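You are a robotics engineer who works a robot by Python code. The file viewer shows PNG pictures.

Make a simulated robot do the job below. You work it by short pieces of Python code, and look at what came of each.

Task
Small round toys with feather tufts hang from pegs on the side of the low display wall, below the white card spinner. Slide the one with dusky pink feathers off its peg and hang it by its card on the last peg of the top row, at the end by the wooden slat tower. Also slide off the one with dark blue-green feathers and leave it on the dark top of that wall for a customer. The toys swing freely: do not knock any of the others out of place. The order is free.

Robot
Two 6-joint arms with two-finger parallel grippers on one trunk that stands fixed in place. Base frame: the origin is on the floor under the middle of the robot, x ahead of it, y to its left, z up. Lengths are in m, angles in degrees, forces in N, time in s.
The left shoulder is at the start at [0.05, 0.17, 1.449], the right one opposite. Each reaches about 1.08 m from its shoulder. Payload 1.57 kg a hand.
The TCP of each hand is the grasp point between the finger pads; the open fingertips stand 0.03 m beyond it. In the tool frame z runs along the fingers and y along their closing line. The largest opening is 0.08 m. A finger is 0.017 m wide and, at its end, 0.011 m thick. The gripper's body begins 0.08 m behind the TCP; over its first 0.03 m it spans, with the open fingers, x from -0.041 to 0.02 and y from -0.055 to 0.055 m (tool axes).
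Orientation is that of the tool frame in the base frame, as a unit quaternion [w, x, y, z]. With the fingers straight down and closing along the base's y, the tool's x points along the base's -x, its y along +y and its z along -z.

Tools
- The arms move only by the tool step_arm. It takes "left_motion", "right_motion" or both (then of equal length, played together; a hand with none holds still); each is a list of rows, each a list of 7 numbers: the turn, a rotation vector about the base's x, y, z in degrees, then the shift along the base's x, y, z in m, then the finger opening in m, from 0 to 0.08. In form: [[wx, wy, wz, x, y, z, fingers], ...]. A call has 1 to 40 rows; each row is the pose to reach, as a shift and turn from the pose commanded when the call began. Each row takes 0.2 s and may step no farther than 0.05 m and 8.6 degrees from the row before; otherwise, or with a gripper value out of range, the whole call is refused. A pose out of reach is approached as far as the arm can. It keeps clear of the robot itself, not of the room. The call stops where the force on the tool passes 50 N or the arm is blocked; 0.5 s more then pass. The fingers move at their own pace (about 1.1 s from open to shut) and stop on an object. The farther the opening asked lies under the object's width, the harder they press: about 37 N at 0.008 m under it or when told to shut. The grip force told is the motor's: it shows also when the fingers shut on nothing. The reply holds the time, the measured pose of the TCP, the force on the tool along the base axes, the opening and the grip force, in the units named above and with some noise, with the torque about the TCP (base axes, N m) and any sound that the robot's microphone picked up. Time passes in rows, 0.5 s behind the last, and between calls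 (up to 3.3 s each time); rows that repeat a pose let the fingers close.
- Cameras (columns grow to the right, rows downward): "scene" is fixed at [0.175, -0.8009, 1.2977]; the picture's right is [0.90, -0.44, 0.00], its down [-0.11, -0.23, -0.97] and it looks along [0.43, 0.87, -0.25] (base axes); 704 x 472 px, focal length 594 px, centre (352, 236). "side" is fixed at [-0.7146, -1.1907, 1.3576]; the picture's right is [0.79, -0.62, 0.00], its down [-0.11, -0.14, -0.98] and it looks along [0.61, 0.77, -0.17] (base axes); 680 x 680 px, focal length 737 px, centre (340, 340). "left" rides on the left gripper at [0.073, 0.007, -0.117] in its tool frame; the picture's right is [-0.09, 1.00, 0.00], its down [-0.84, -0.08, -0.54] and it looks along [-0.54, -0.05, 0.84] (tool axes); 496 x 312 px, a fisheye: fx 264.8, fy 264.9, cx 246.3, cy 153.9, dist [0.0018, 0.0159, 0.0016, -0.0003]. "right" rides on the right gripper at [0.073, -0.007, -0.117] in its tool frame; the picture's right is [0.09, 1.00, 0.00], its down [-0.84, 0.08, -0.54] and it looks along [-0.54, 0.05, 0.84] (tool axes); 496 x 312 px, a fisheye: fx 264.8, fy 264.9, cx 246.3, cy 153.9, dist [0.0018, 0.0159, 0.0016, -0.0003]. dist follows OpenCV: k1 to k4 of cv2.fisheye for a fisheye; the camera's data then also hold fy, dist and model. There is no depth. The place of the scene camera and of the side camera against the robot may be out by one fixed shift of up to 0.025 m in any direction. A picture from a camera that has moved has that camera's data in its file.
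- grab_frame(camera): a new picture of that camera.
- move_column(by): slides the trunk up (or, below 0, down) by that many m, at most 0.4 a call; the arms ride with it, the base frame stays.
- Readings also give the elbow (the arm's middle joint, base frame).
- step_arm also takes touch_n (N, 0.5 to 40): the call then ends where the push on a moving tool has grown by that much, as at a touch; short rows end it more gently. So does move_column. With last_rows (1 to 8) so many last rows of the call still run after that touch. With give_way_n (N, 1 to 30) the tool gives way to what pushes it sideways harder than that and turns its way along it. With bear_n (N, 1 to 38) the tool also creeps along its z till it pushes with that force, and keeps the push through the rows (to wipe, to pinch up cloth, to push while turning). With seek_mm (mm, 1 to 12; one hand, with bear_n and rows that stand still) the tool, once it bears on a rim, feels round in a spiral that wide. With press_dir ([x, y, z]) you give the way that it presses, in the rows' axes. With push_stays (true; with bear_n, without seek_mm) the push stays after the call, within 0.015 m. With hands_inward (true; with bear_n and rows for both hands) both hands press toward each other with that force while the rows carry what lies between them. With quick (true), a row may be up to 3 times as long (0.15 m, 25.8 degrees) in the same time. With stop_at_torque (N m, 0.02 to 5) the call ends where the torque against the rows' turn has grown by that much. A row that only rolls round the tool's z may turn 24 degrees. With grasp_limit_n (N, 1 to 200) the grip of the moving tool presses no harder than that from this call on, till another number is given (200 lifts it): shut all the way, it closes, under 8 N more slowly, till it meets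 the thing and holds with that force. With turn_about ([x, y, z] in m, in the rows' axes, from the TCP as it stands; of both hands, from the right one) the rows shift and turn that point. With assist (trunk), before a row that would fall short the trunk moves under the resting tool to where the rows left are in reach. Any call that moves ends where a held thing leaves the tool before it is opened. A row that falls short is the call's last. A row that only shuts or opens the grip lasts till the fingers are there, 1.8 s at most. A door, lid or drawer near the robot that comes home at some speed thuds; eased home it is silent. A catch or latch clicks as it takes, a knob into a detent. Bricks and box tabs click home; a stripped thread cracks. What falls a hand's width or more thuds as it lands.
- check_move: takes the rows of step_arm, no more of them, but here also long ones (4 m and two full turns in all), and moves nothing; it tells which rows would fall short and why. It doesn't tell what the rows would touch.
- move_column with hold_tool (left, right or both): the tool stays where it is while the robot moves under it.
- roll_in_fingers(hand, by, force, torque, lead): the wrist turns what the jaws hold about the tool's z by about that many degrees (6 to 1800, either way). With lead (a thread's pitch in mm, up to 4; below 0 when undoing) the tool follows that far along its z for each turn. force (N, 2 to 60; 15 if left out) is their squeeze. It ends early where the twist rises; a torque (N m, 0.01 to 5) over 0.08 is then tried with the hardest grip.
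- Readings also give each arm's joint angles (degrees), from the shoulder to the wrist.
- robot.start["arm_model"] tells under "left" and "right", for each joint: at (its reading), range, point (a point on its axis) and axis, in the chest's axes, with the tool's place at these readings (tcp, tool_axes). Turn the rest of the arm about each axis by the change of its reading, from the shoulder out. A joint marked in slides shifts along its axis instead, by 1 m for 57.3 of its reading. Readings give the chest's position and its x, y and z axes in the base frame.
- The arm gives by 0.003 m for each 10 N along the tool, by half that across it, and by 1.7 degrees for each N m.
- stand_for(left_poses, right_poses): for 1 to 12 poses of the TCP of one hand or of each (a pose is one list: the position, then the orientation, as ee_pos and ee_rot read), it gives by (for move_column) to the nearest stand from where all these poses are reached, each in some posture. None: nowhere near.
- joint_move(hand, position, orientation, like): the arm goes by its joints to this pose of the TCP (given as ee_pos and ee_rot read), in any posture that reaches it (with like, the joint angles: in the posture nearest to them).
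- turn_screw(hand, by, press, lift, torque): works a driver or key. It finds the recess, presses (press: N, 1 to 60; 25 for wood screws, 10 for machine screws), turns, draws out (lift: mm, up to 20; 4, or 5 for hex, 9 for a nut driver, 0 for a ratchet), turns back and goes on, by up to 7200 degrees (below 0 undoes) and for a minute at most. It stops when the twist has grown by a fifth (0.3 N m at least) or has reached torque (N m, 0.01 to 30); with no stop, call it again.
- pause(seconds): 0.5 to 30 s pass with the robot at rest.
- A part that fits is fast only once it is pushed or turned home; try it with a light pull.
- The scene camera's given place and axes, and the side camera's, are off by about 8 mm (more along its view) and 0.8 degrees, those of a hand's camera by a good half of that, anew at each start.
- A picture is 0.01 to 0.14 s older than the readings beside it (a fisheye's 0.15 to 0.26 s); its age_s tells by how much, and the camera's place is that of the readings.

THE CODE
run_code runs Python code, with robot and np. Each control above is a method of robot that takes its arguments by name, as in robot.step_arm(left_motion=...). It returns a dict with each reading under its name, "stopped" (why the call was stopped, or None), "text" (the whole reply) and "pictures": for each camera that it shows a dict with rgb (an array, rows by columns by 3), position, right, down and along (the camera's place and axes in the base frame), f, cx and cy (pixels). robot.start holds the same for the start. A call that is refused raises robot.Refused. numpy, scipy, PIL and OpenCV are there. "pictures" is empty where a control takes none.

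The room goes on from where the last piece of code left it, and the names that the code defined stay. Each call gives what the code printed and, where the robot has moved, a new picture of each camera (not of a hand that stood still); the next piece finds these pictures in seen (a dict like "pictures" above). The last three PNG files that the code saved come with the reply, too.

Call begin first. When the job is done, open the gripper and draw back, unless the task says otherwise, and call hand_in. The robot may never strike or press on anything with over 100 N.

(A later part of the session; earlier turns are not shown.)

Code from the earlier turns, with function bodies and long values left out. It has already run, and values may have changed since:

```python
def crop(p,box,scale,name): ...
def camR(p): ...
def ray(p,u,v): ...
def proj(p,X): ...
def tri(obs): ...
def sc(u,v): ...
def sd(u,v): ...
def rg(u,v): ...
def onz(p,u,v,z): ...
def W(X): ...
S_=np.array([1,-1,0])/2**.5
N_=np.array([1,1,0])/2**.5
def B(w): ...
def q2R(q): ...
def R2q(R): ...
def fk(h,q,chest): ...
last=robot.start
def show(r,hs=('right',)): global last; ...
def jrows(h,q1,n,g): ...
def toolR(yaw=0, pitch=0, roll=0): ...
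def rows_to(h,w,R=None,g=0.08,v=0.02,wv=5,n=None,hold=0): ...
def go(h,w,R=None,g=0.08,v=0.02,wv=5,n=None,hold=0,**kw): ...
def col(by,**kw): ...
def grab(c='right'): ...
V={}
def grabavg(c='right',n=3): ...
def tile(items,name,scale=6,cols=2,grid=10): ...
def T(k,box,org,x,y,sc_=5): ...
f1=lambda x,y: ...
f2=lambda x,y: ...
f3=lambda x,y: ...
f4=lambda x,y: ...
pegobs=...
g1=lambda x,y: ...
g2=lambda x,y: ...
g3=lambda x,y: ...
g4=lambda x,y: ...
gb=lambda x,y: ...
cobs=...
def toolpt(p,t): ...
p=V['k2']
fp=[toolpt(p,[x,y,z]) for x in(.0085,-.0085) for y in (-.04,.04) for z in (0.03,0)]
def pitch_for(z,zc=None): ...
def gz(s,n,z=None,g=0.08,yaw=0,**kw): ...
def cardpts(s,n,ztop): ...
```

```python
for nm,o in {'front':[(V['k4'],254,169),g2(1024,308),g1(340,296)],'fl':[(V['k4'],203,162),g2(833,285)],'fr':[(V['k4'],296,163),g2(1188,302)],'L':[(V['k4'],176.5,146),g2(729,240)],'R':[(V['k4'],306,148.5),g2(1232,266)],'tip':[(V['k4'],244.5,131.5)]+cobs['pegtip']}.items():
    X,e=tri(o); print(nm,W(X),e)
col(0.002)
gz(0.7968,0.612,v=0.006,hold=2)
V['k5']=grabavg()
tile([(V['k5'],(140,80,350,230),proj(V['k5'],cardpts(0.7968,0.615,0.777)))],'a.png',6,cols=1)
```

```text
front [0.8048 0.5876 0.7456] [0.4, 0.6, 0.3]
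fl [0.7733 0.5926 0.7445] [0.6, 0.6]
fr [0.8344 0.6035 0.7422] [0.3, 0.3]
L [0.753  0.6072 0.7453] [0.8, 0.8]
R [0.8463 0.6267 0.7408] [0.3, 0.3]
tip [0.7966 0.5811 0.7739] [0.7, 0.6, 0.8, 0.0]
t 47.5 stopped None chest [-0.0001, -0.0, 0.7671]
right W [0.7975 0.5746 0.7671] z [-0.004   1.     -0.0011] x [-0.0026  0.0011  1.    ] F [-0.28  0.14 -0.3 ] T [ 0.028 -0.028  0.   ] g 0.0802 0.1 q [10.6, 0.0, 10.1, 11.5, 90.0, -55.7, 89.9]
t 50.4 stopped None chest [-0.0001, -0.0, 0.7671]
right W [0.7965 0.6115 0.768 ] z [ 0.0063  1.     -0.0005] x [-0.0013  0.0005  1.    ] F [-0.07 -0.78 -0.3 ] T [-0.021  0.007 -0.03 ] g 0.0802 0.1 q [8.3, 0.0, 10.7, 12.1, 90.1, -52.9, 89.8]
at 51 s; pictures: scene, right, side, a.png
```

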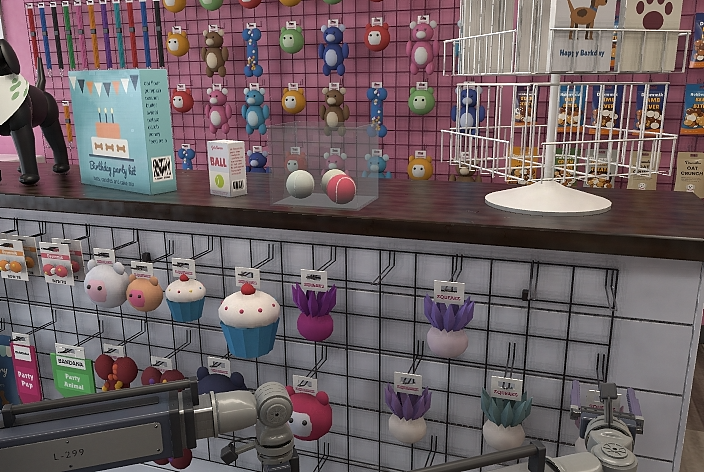

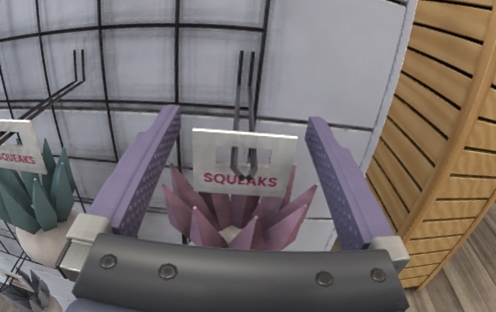

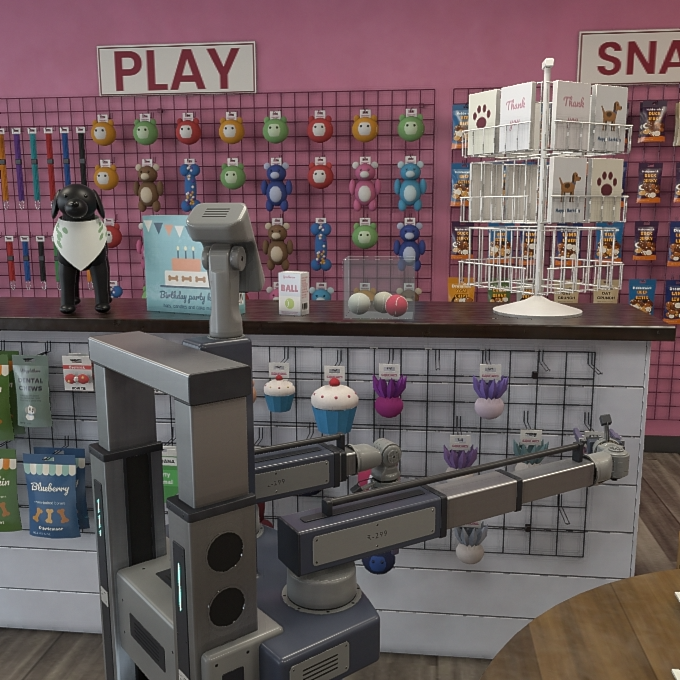

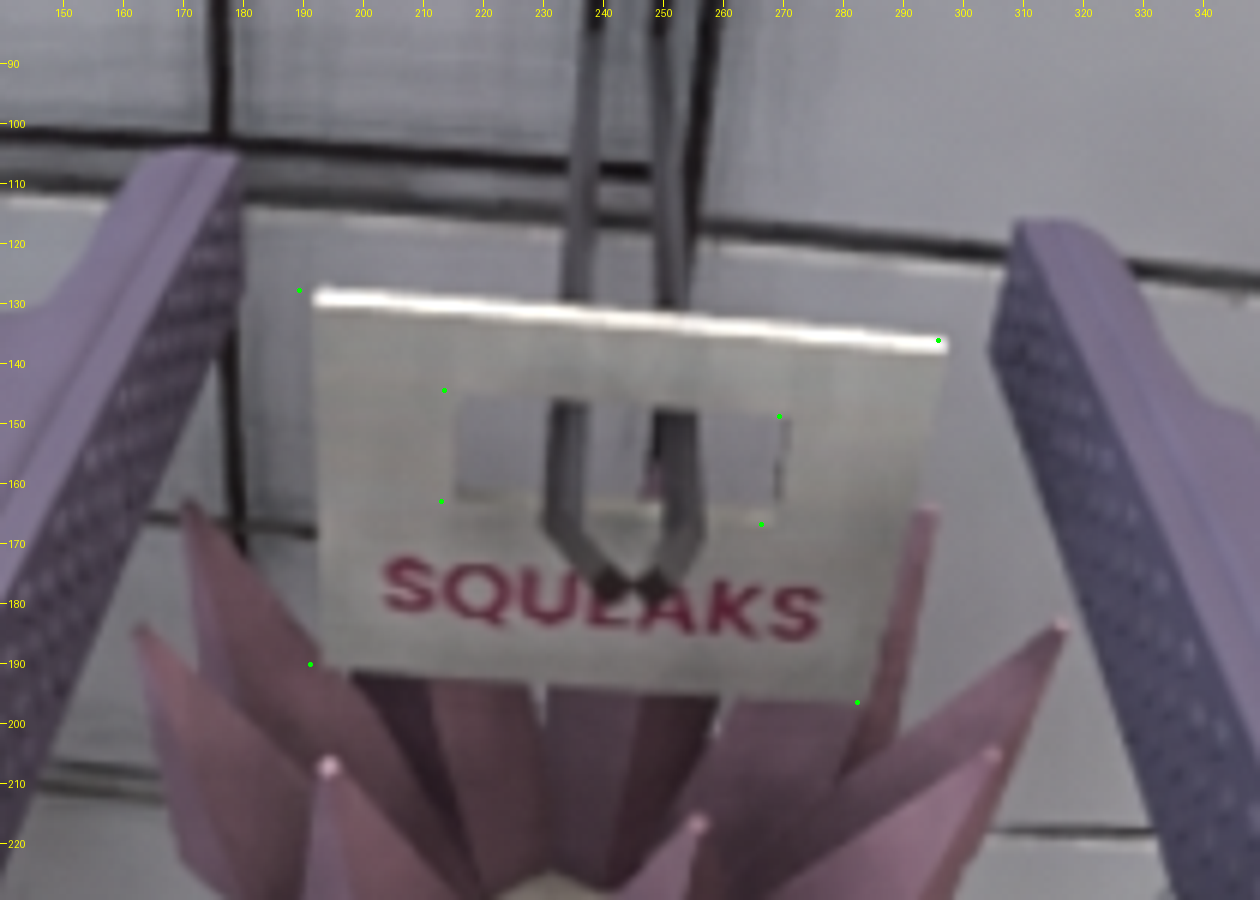

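```python
f0=robot.pause(seconds=1.5); show(f0)
rows=[[0,0,0,0,0,0,g] for g in (0.074,0.068,0.063)]
r=robot.step_arm(right_motion=rows,grasp_limit_n=14); show(r)
r=robot.step_arm(right_motion=[[0,0,0,0,0,0,0.045]]*6,grasp_limit_n=14); show(r); print(r['text'])
V['k6']=grabavg()
tile([(V['k6'],(140,80,350,230),proj(V['k6'],cardpts(0.7968,0.615,0.777)))],'a.png',6,cols=1)
```

```text
t 52.4 stopped None chest [-0.0001, -0.0, 0.7671]
right W [0.7966 0.6114 0.768 ] z [0.0068 1.     0.0008] x [-0.0018 -0.0008  1.    ] F [ 0.78 -0.78 -0.5 ] T [ 0.007 -0.007 -0.01 ] g 0.0802 0.1 q [8.3, 0.0, 10.7, 12.1, 90.1, -52.9, 89.8]
t 54.0 stopped None chest [-0.0001, 0.0001, 0.7671]
right W [0.7968 0.6114 0.7685] z [0.005  1.     0.0037] x [ 0.0015 -0.0037  1.    ] F [-0.42  0.71  0.7 ] T [ 0.007 -0.007  0.01 ] g 0.0649 0.1 q [8.3, 0.0, 10.7, 12.1, 90.3, -52.9, 89.8]
t 56.4 stopped None chest [-0.0002, 0.0001, 0.7671]
right W [0.7971 0.6119 0.7688] z [0.0063 1.     0.0016] x [ 0.0039 -0.0016  1.    ] F [-0.85  0.28  1.3 ] T [ 0.021 -0.021 -0.02 ] g 0.0455 2.8 q [8.3, 0.0, 10.7, 12.1, 90.1, -53.0, 90.1]
t: 56.4
left_ee_pos: [0.4629, 0.111, 0.5468]
left_ee_rot: [-0.001, 0.068, 0.998, 0.001]
left_wrist_force: [0.9, 0.5, -0.1]
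left_mean force: [-0.12, -0.03, -0.06]
left_torque: [0.01, 0.02, 0.01]
left_grip_width: 0.0801
left_grip_force: 0.1
left_joint angles: [-8.2, 0.0, 0.1, 0.8, -0.1, -90.1, 0.4]
left_elbow: [0.3656, 0.1242, 0.7712]
right_ee_pos: [0.9963, -0.131, 0.7688]
right_ee_rot: [-0.27, 0.654, 0.267, 0.654]
right_wrist_force: [-0.4, 0.8, 1.3]
right_mean force: [-0.07, -0.05, 0.37]
right_torque: [0.0, -0.03, -0.02]
right_grip_width: 0.0455
right_grip_force: 2.8
right_joint angles: [8.3, 0.0, 10.7, 12.1, 90.1, -53.0, 90.1]
right_elbow: [0.7432, -0.2723, 0.7701]
right joints allow a turn about the tool's z of: [80.0, -260.0]
trunk travel left (down, up): [-0.275, 0.695]
chest position: [-0.0002, 0.0001, 0.7671]
chest axes: [[1.0, 0.0, -0.0004], [0.0, 1.0, 0.0002], [0.0004, -0.0002, 1.0]]
at 57 s; pictures: scene, right, side, a.png
```

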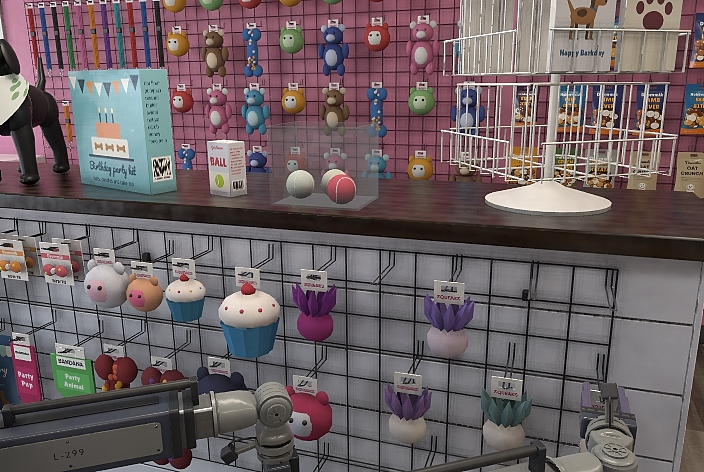

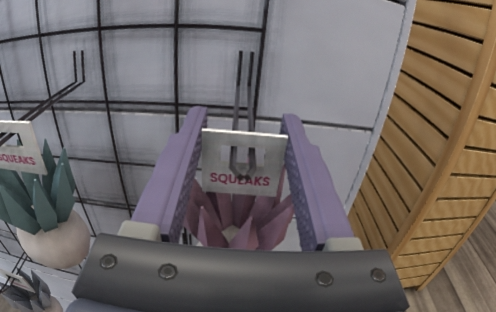

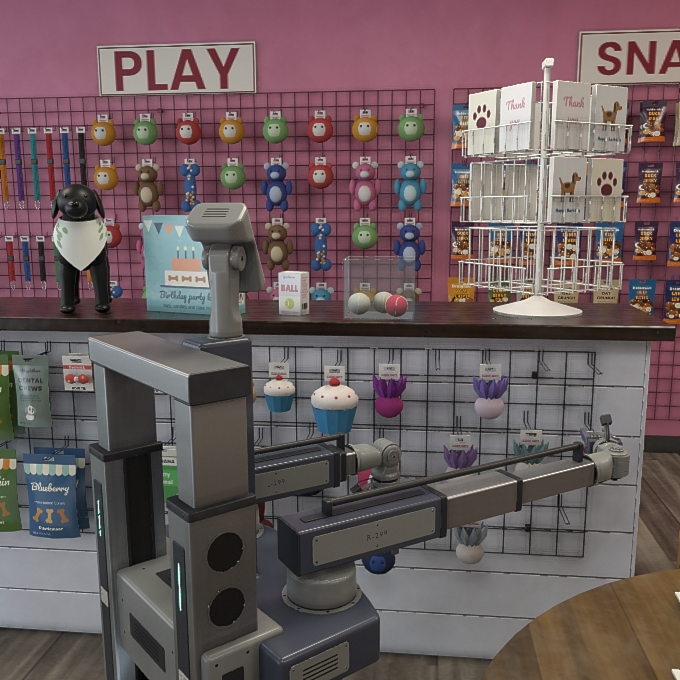

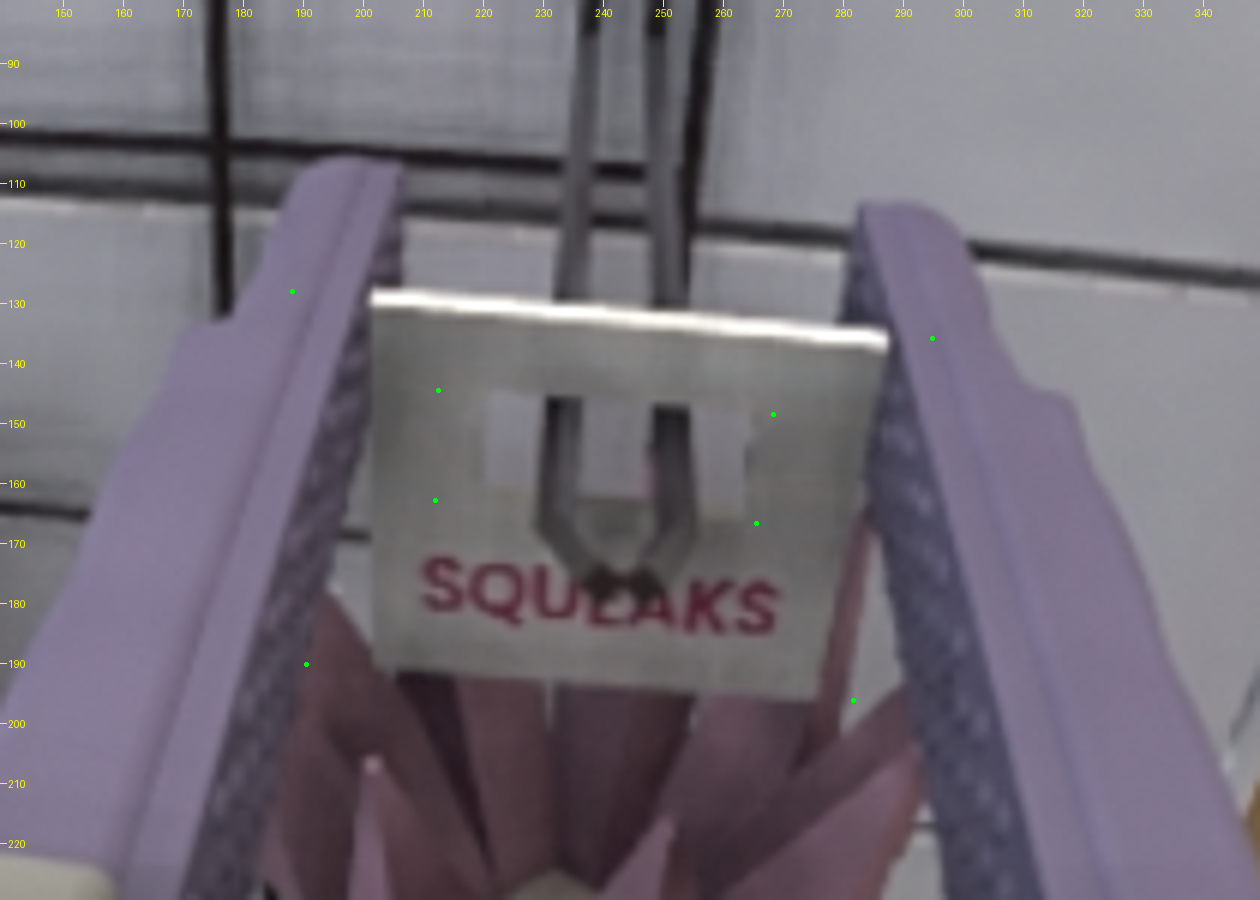

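```python
G=0.045
col(0.0042)
V['k7']=grabavg()
r=robot.pause(seconds=6); show(r); print(r['right_mean force'])
V['k8']=grabavg()
tile([(V[k],(180,100,310,230)) for k in('k6','k7','k8')],'a.png',5,cols=2)
```

```text
t 57.6 stopped None chest [0.0011, 0.0008, 0.7734]
right W [0.7983 0.6128 0.7723] z [ 0.0081  1.     -0.0002] x [0.0032 0.0002 1.    ] F [ 0.57 -0.28 -0.8 ] T [-0.014  0.014  0.01 ] g 0.0455 2.2 q [8.3, 0.0, 10.7, 12.1, 90.0, -52.9, 90.1]
t 64.1 stopped None chest [0.0011, 0.0008, 0.7733]
right W [0.7978 0.6127 0.7728] z [0.005  1.     0.0011] x [ 0.0026 -0.0011  1.    ] F [-0.35  0.78 -0.4 ] T [0.014 0.    0.01 ] g 0.0455 2.7 q [8.3, 0.0, 10.7, 12.1, 90.2, -52.9, 90.0]
[0.05, -0.08, -0.66]
at 65 s; pictures: scene, right, left, side, a.png
```

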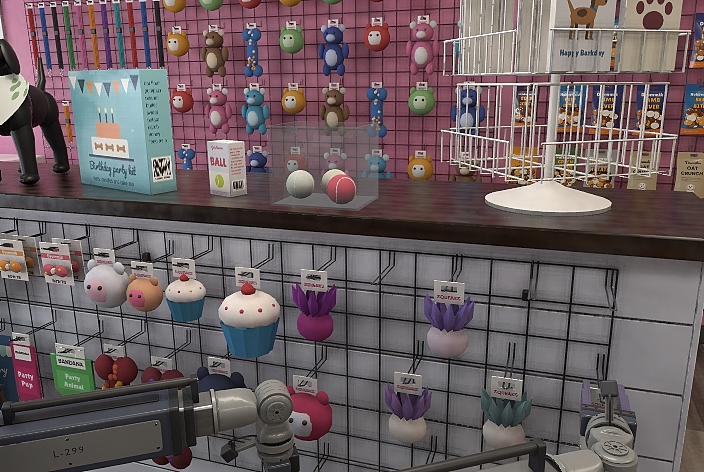

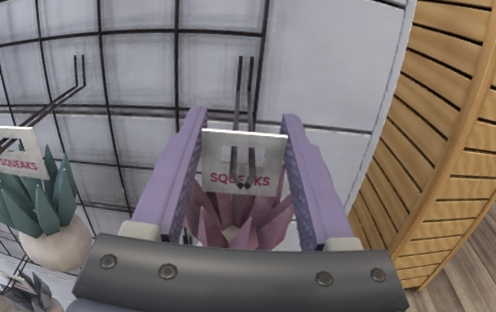

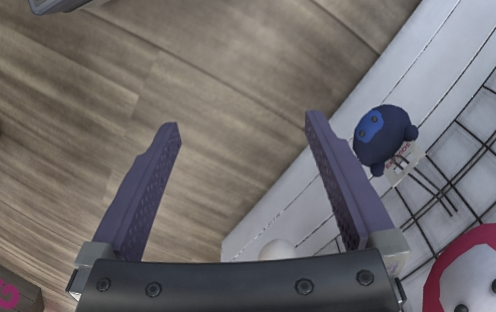

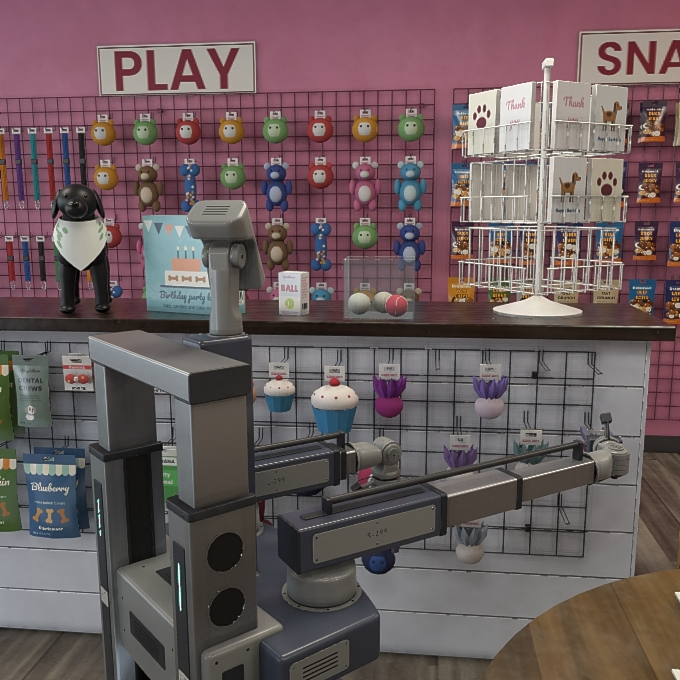

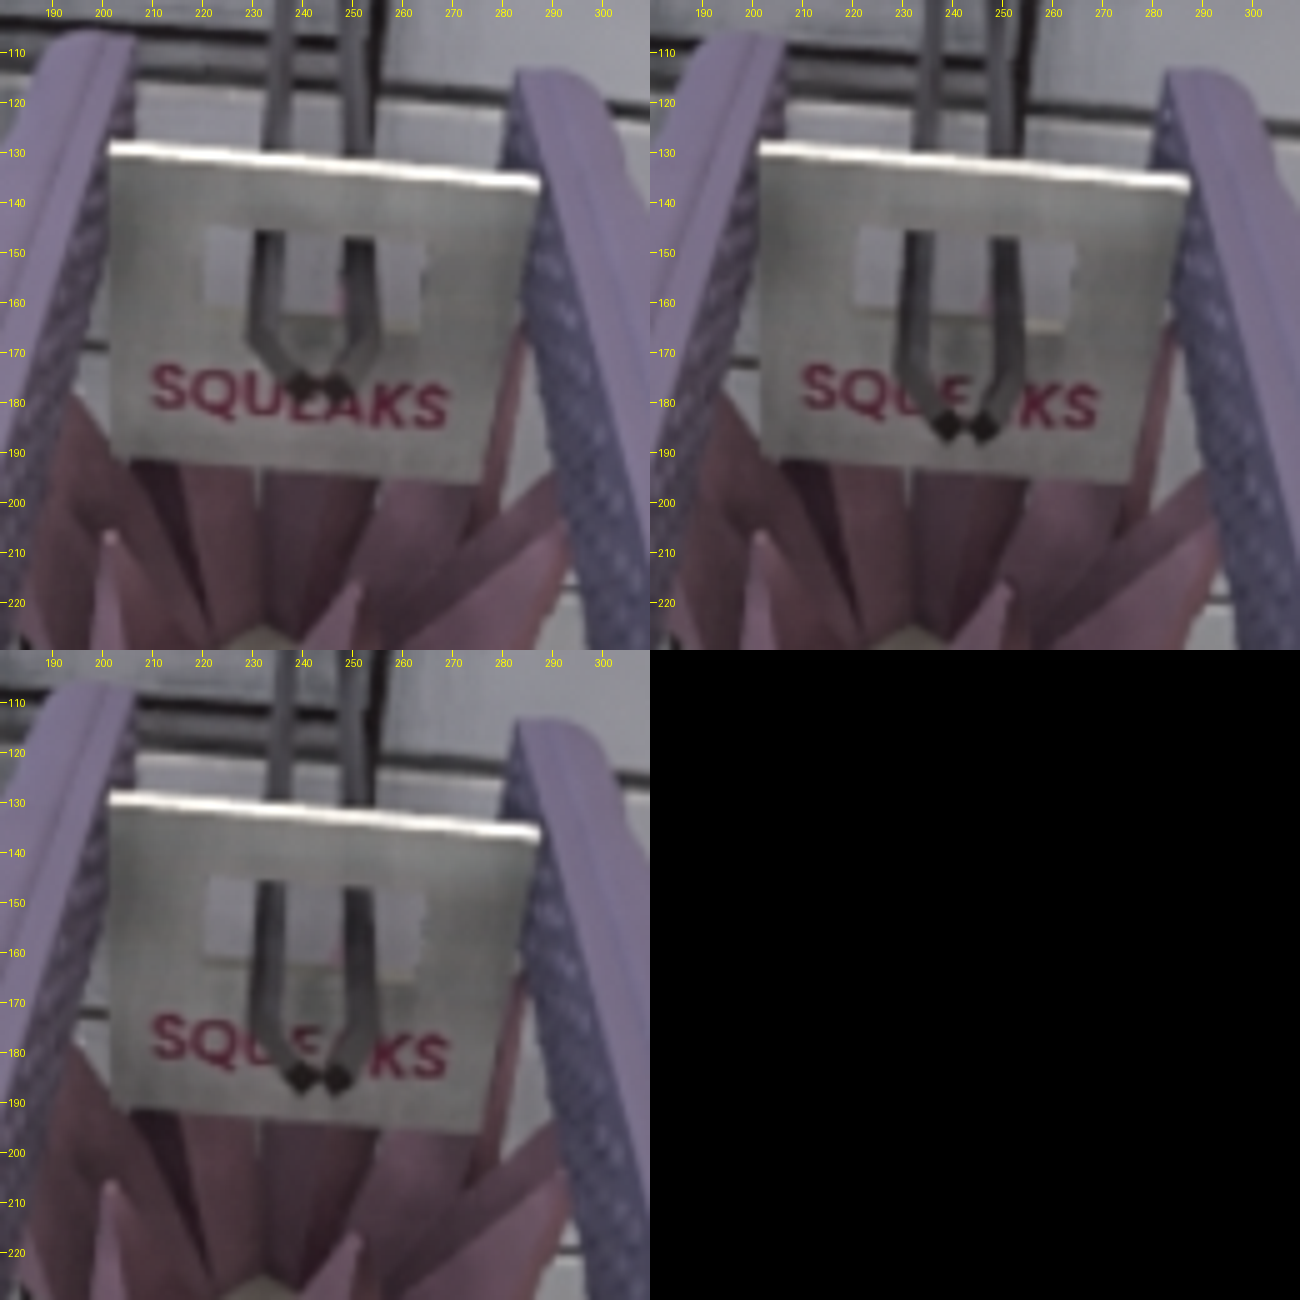

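```python
def rel(path,g,step=0.002,hold=0,**kw):
    P=[np.zeros(3)]+[np.array(p,float) for p in path]; rows=[]
    for a,b in zip(P[:-1],P[1:]):
        n=max(1,int(np.ceil(np.linalg.norm(b-a)/step)))
        for i in range(1,n+1):
            d=a+(b-a)*i/n
            rows.append([float(x) for x in list(S_*np.degrees(np.arcsin(d[2]/0.22)))+list(B(d))+[g]])
    rows+= [rows[-1]]*hold
    c=robot.check_move(right_motion=rows)['text']
    if not c.startswith('every'): print(c); raise RuntimeError('reach')
    r=robot.step_arm(right_motion=rows,**kw); show(r)
    if hold: print('mean F',W(r['right_mean force']) if 'right_mean force' in r else None)
    return r
r=rel([(0,-0.0165,0),(0,-0.026,0.004)],G,hold=3,touch_n=3)
V['k9']=grabavg()
tile([(V[k],(180,100,310,230)) for k in('k8','k9')],'a.png',5,cols=2)
```

```text
t 68.4 stopped None chest [0.0011, 0.0008, 0.7733]
right W [0.7974 0.5867 0.7765] z [0.0081 0.9998 0.0192] x [-0.0019 -0.0191  0.9998] F [ 0.07  0.35 -1.3 ] T [ 0.035 -0.007 -0.02 ] g 0.0455 2.4 q [9.9, 0.0, 10.3, 11.7, 91.3, -54.5, 89.1]
mean F [-0.2404 -0.0707 -0.74  ]
at 69 s; pictures: scene, right, side, a.png
```

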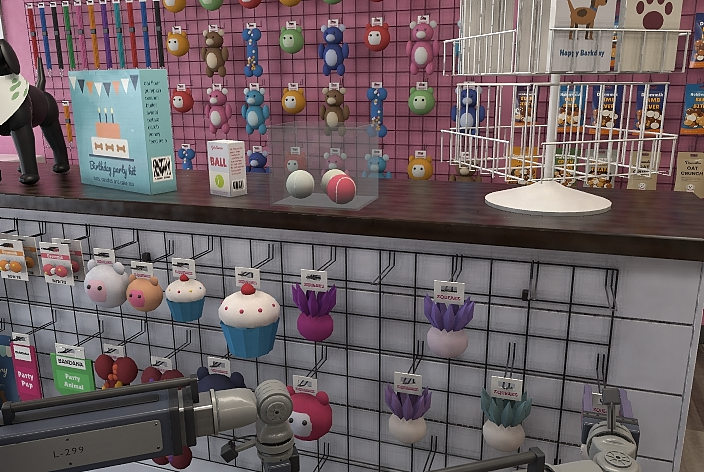

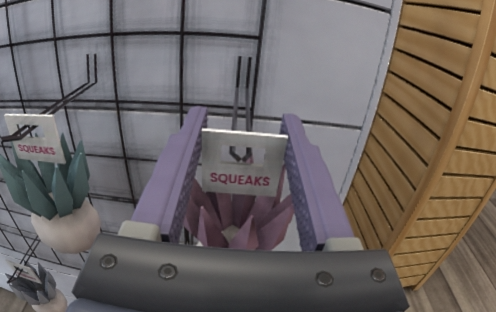

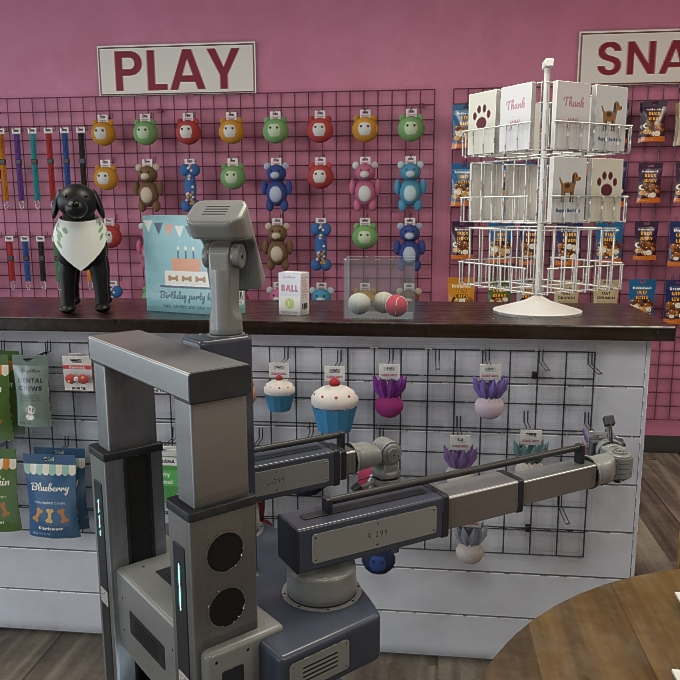

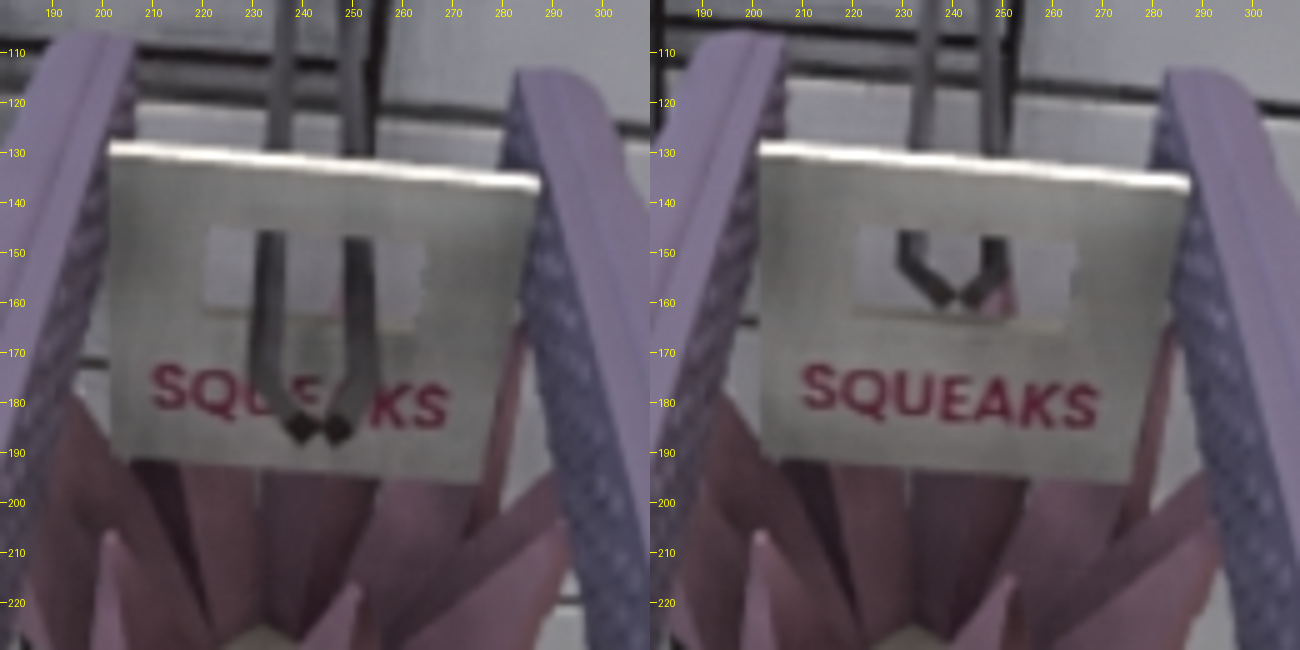

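```python
r=rel([(0,-0.008,0.0035),(0,-0.022,0.0045)],G,hold=2,touch_n=3)
V['k10']=grabavg()
if r['stopped'] is None:
    r=rel([(0,-0.06,0)],G,step=0.005,hold=2)
V['k11']=grabavg()
tile([(V[k],(180,100,310,230)) for k in('k10','k11')],'a.png',5,cols=2)
```

```text
t 72.2 stopped None chest [0.001, 0.0008, 0.7733]
right W [0.7977 0.5628 0.7803] z [0.0095 0.9992 0.0397] x [ 0.0033 -0.0397  0.9992] F [-0.57  0.28 -0.4 ] T [0.028 0.    0.   ] g 0.0455 2.5 q [11.2, 0.0, 9.9, 11.3, 92.8, -55.9, 88.6]
mean F [-0.0849  0.0283 -0.37  ]
t 75.6 stopped None chest [0.001, 0.0008, 0.7733]
right W [0.7979 0.5037 0.7811] z [0.0077 0.9991 0.0415] x [ 0.0041 -0.0416  0.9991] F [ 0.28  0.42 -0.6 ] T [-0.014 -0.028  0.   ] g 0.0455 2.5 q [15.1, 0.0, 9.0, 10.4, 92.7, -59.8, 88.9]
mean F [ 0.0849 -0.3253 -0.47  ]
at 76 s; pictures: scene, right, side, a.png
```

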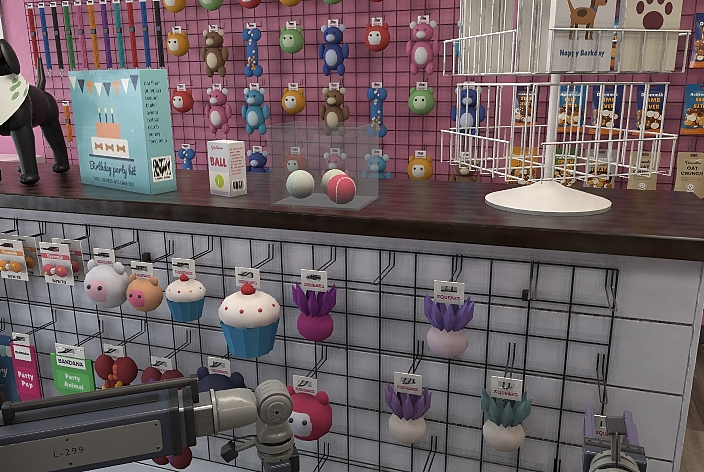

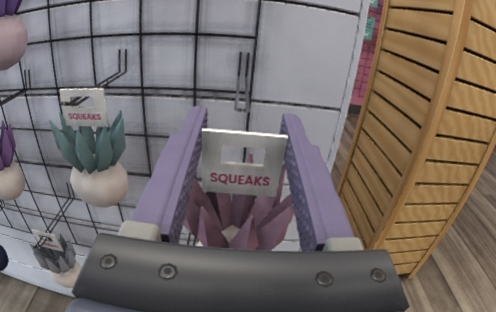

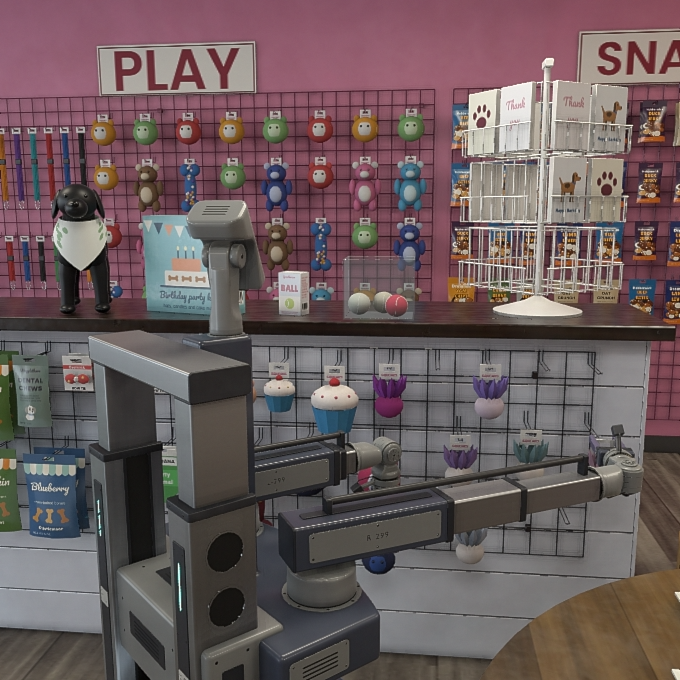

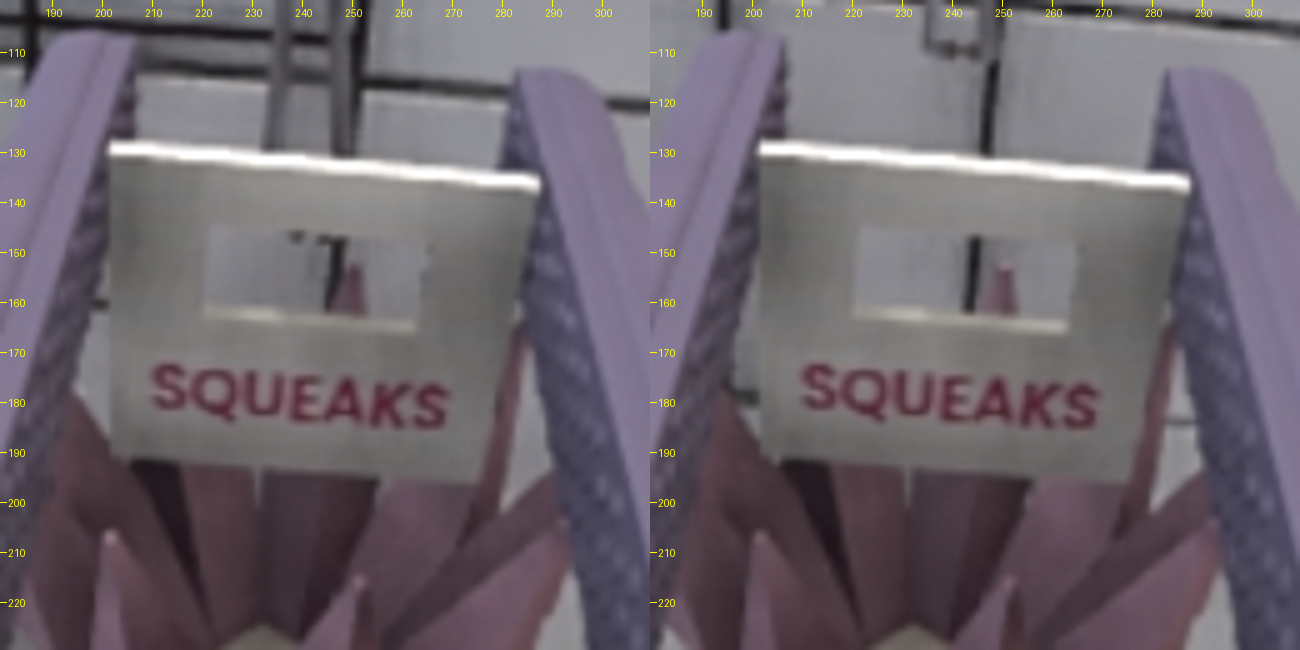

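```python
col(0.170)
V['h0']=grabavg()
r=rel([(0,0.04,0)],G,step=0.004,hold=2,touch_n=3)
V['h1']=grabavg()
tipT=B([0.7968,0.5828,0.944]); 
tile([(V[k],(180,90,310,200),proj(V[k],tipT)) for k in('h0','h1')],'a.png',5,cols=2)
```

```text
t 78.6 stopped None chest [0.0008, 0.0002, 0.9431]
right W [0.7981 0.5027 0.9508] z [0.0051 0.9992 0.0389] x [ 0.0052 -0.0389  0.9992] F [ 0.07 -0.07 -0.7 ] T [ 0.    -0.014 -0.03 ] g 0.0455 2.6 q [15.1, 0.0, 9.0, 10.4, 92.6, -59.8, 88.9]
t 81.7 stopped None chest [0.0008, 0.0002, 0.9431]
right W [0.7987 0.5435 0.9524] z [0.0077 0.9991 0.0415] x [ 0.0041 -0.0416  0.9991] F [ 1.41  0.28 -0.4 ] T [0.021 0.007 0.01 ] g 0.0455 2.7 q [12.5, 0.0, 9.6, 11.0, 92.8, -57.2, 88.7]
mean F [-0.2546 -0.099  -0.47  ]
at 82 s; pictures: scene, right, left, side, a.png
```

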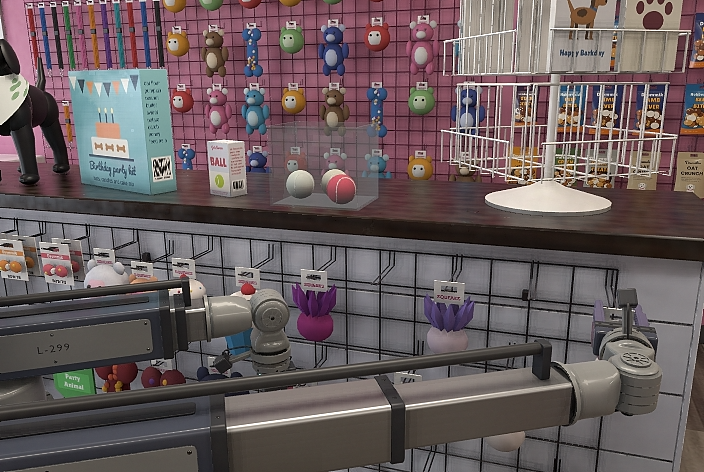

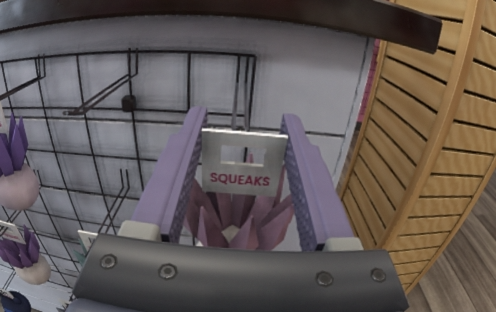

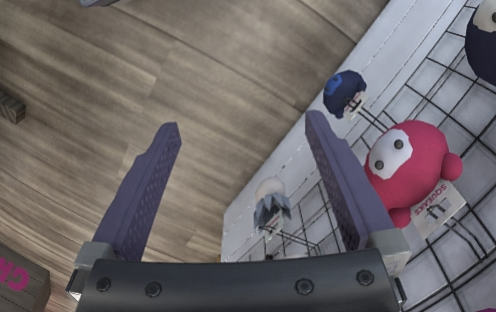

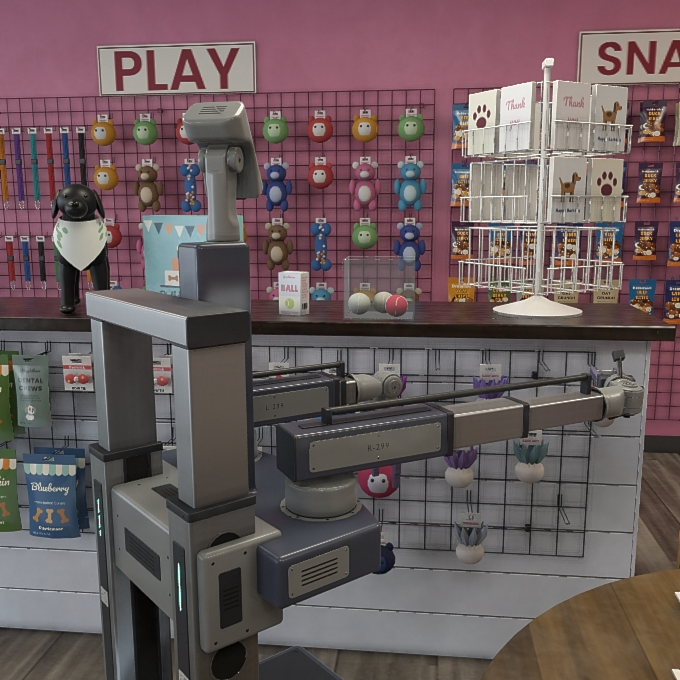

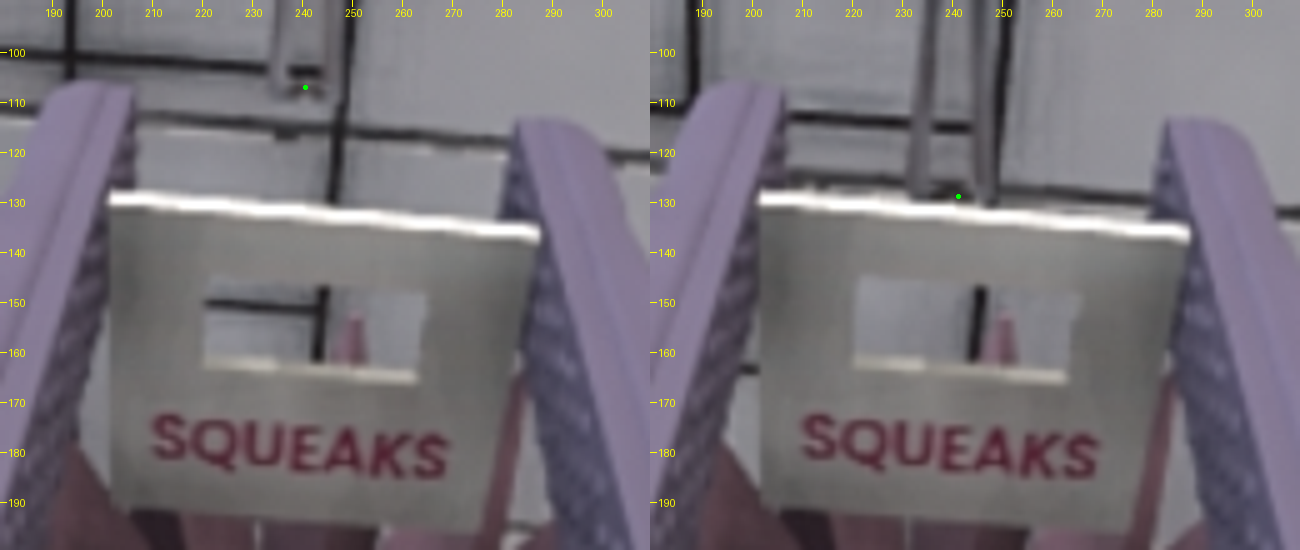

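```python
def camc(p,X): return camR(p)@(np.array(X)-p['position'])
def fromcam(p,c): return p['position']+camR(p).T@c
# slot centre in the camera frame: pixel (242,154.5) at the card's plane in k5/k6
def onn(p,u,v,n):
    o,d=ray(p,u,v); return o+d*(n-o@N_)/(d@N_)
Xs=onn(V['k6'],242,155,0.615); print(W(Xs)); slotc=camc(V['k6'],Xs)
for k in ['k6','k8','k9','k10','k11','h0','h1']:
    print(k,W(fromcam(V[k],slotc)),W(V[k]['tcp']),proj(V[k],B([0.7966,0.5811,0.7739]) if k[0]=='k' else tipT))
print(tri([(V['k5'],244.7,177),(V['k6'],243.5,177),(V['k8'],243.5,185),(V['k9'],241,159),(V['k10'],241,146.5),(V['k11'],240.5,109.5),(V['k4'],244.5,131.5)]+cobs['pegtip']))
X,e=tri([(V['k5'],244.7,177),(V['k6'],243.5,177),(V['k8'],243.5,185),(V['k9'],241,159),(V['k10'],241,146.5),(V['k11'],240.5,109.5),(V['k4'],244.5,131.5)]+cobs['pegtip']); print(W(X))
X,e=tri([(V['h0'],240.3,107.7),(V['h1'],240,129)]+[(a[0],(a[1]+b[1])/2,(a[2]+b[2])/2) for a,b in zip(pegobs['tipL'],pegobs['tipR'])]); print(W(X),e)
```

```text
[0.798  0.615  0.7627]
k6 [0.798  0.615  0.7627] [0.7971 0.6119 0.7688] [240.3682 176.789 ]
k8 [0.7968 0.615  0.7665] [0.7978 0.6127 0.7728] [242.3496 183.9477]
k9 [0.7964 0.5892 0.7693] [0.7974 0.5867 0.7765] [242.9494 155.8825]
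k10 [0.7964 0.5668 0.7758] [0.7977 0.5628 0.7803] [242.0707 145.4887]
k11 [0.7966 0.5074 0.7744] [0.7979 0.5037 0.7811] [242.4226 108.0339]
h0 [0.7981 0.5066 0.9447] [0.7981 0.5027 0.9508] [240.6233 106.95  ]
h1 [0.7974 0.547  0.9451] [0.7987 0.5435 0.9524] [241.2902 128.8141]
(array([ 0.9738, -0.1527,  0.7737]), [1.3, 1.4, 0.5, 1.5, 0.7, 1.7, 1.0, 0.3, 0.9, 0.4])
[0.7966 0.5806 0.7737]
[0.7966 0.5827 0.9439] [0.5, 0.7, 0.6, 0.5, 0.4, 0.8]
at 82 s; pictures: none, as the robot has not moved
```

```python
r=rel([(-0.001,0.030,-0.0005),(-0.001,0.036,-0.001),(-0.001,0.046,-0.0052)],G,step=0.0018,hold=3,touch_n=2.5)
V['h2']=grabavg()
print(W(fromcam(V['h2'],slotc)))
tile([(V[k],(180,100,310,230)) for k in('k9','h2')],'a.png',5,cols=2)
```

```text
t 88.7 stopped None chest [0.0009, 0.0003, 0.9431]
right W [0.7964 0.5895 0.9466] z [0.005  0.9998 0.0189] x [ 0.0013 -0.0189  0.9998] F [ 0.28  0.71 -0.8 ] T [-0.021  0.007  0.   ] g 0.0455 3.0 q [9.7, 0.0, 10.3, 11.7, 91.2, -54.4, 89.3]
mean F [-0.3889  0.0778 -0.66  ]
[0.7958 0.5912 0.9408]
at 89 s; pictures: scene, right, side, a.png
```

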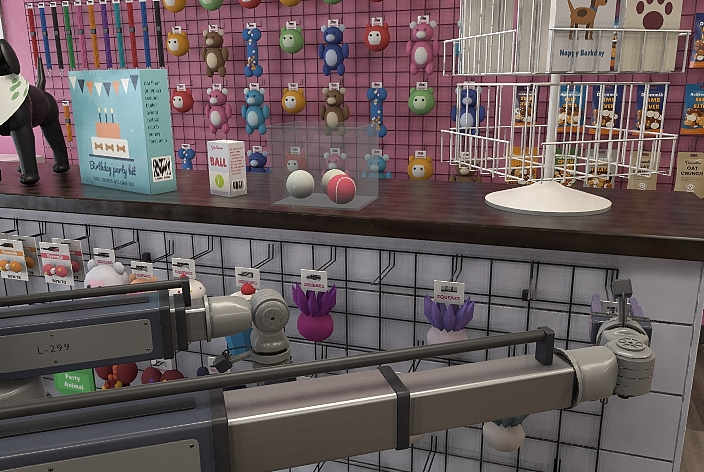

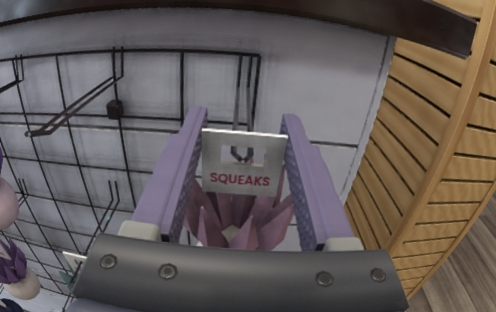

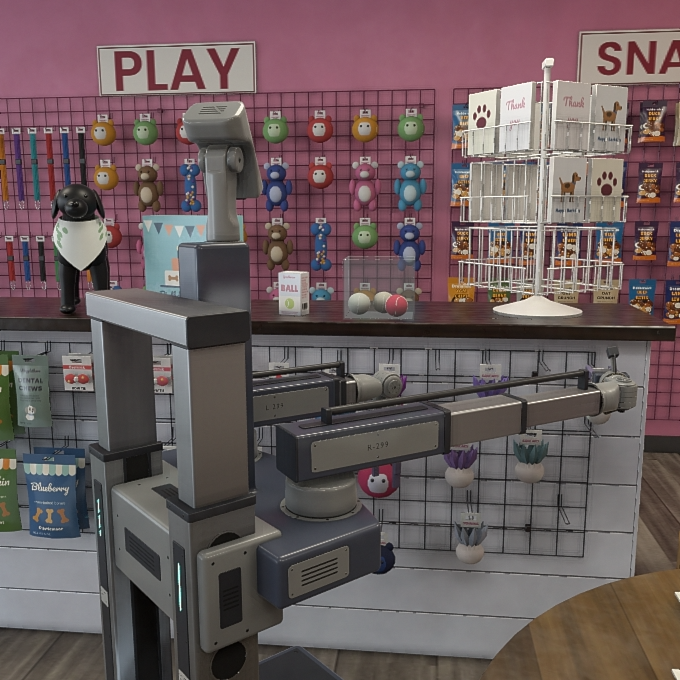

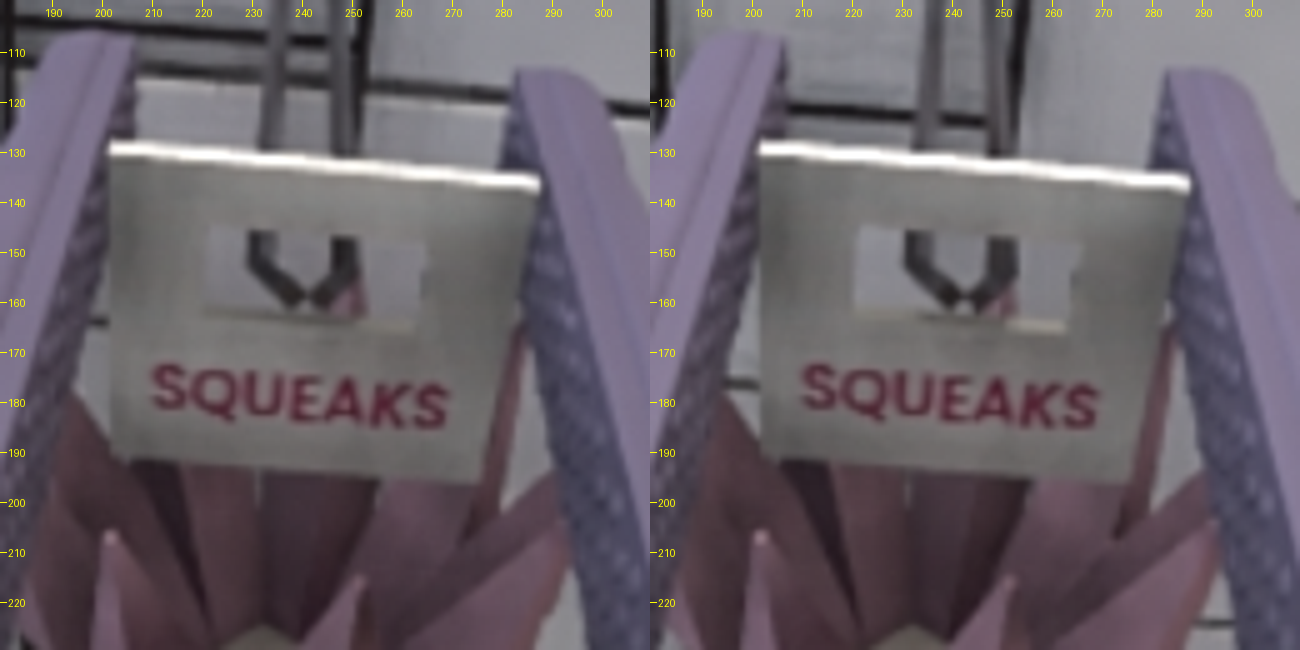

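```python
r=rel([(0,0.008,-0.0036),(0,0.042,-0.0036)],G,step=0.002,hold=3,touch_n=2.5)
V['h3']=grabavg()
print(W(fromcam(V['h3'],slotc)))
tile([(V[k],(180,100,310,230)) for k in('k8','h3')],'a.png',5,cols=2)
```

```text
t 94.3 stopped None chest [0.0009, 0.0003, 0.9431]
right W [0.7964 0.6298 0.9429] z [ 0.0036  1.     -0.0005] x [-0.0013  0.0005  1.    ] F [-0.07  1.63 -0.9 ] T [0.007 0.007 0.01 ] g 0.0455 2.3 q [7.2, 0.0, 11.0, 12.4, 90.1, -51.9, 89.8]
mean F [-0.3182  0.1202 -0.64  ]
[0.795  0.6331 0.9366]
at 95 s; pictures: scene, right, side, a.png
```

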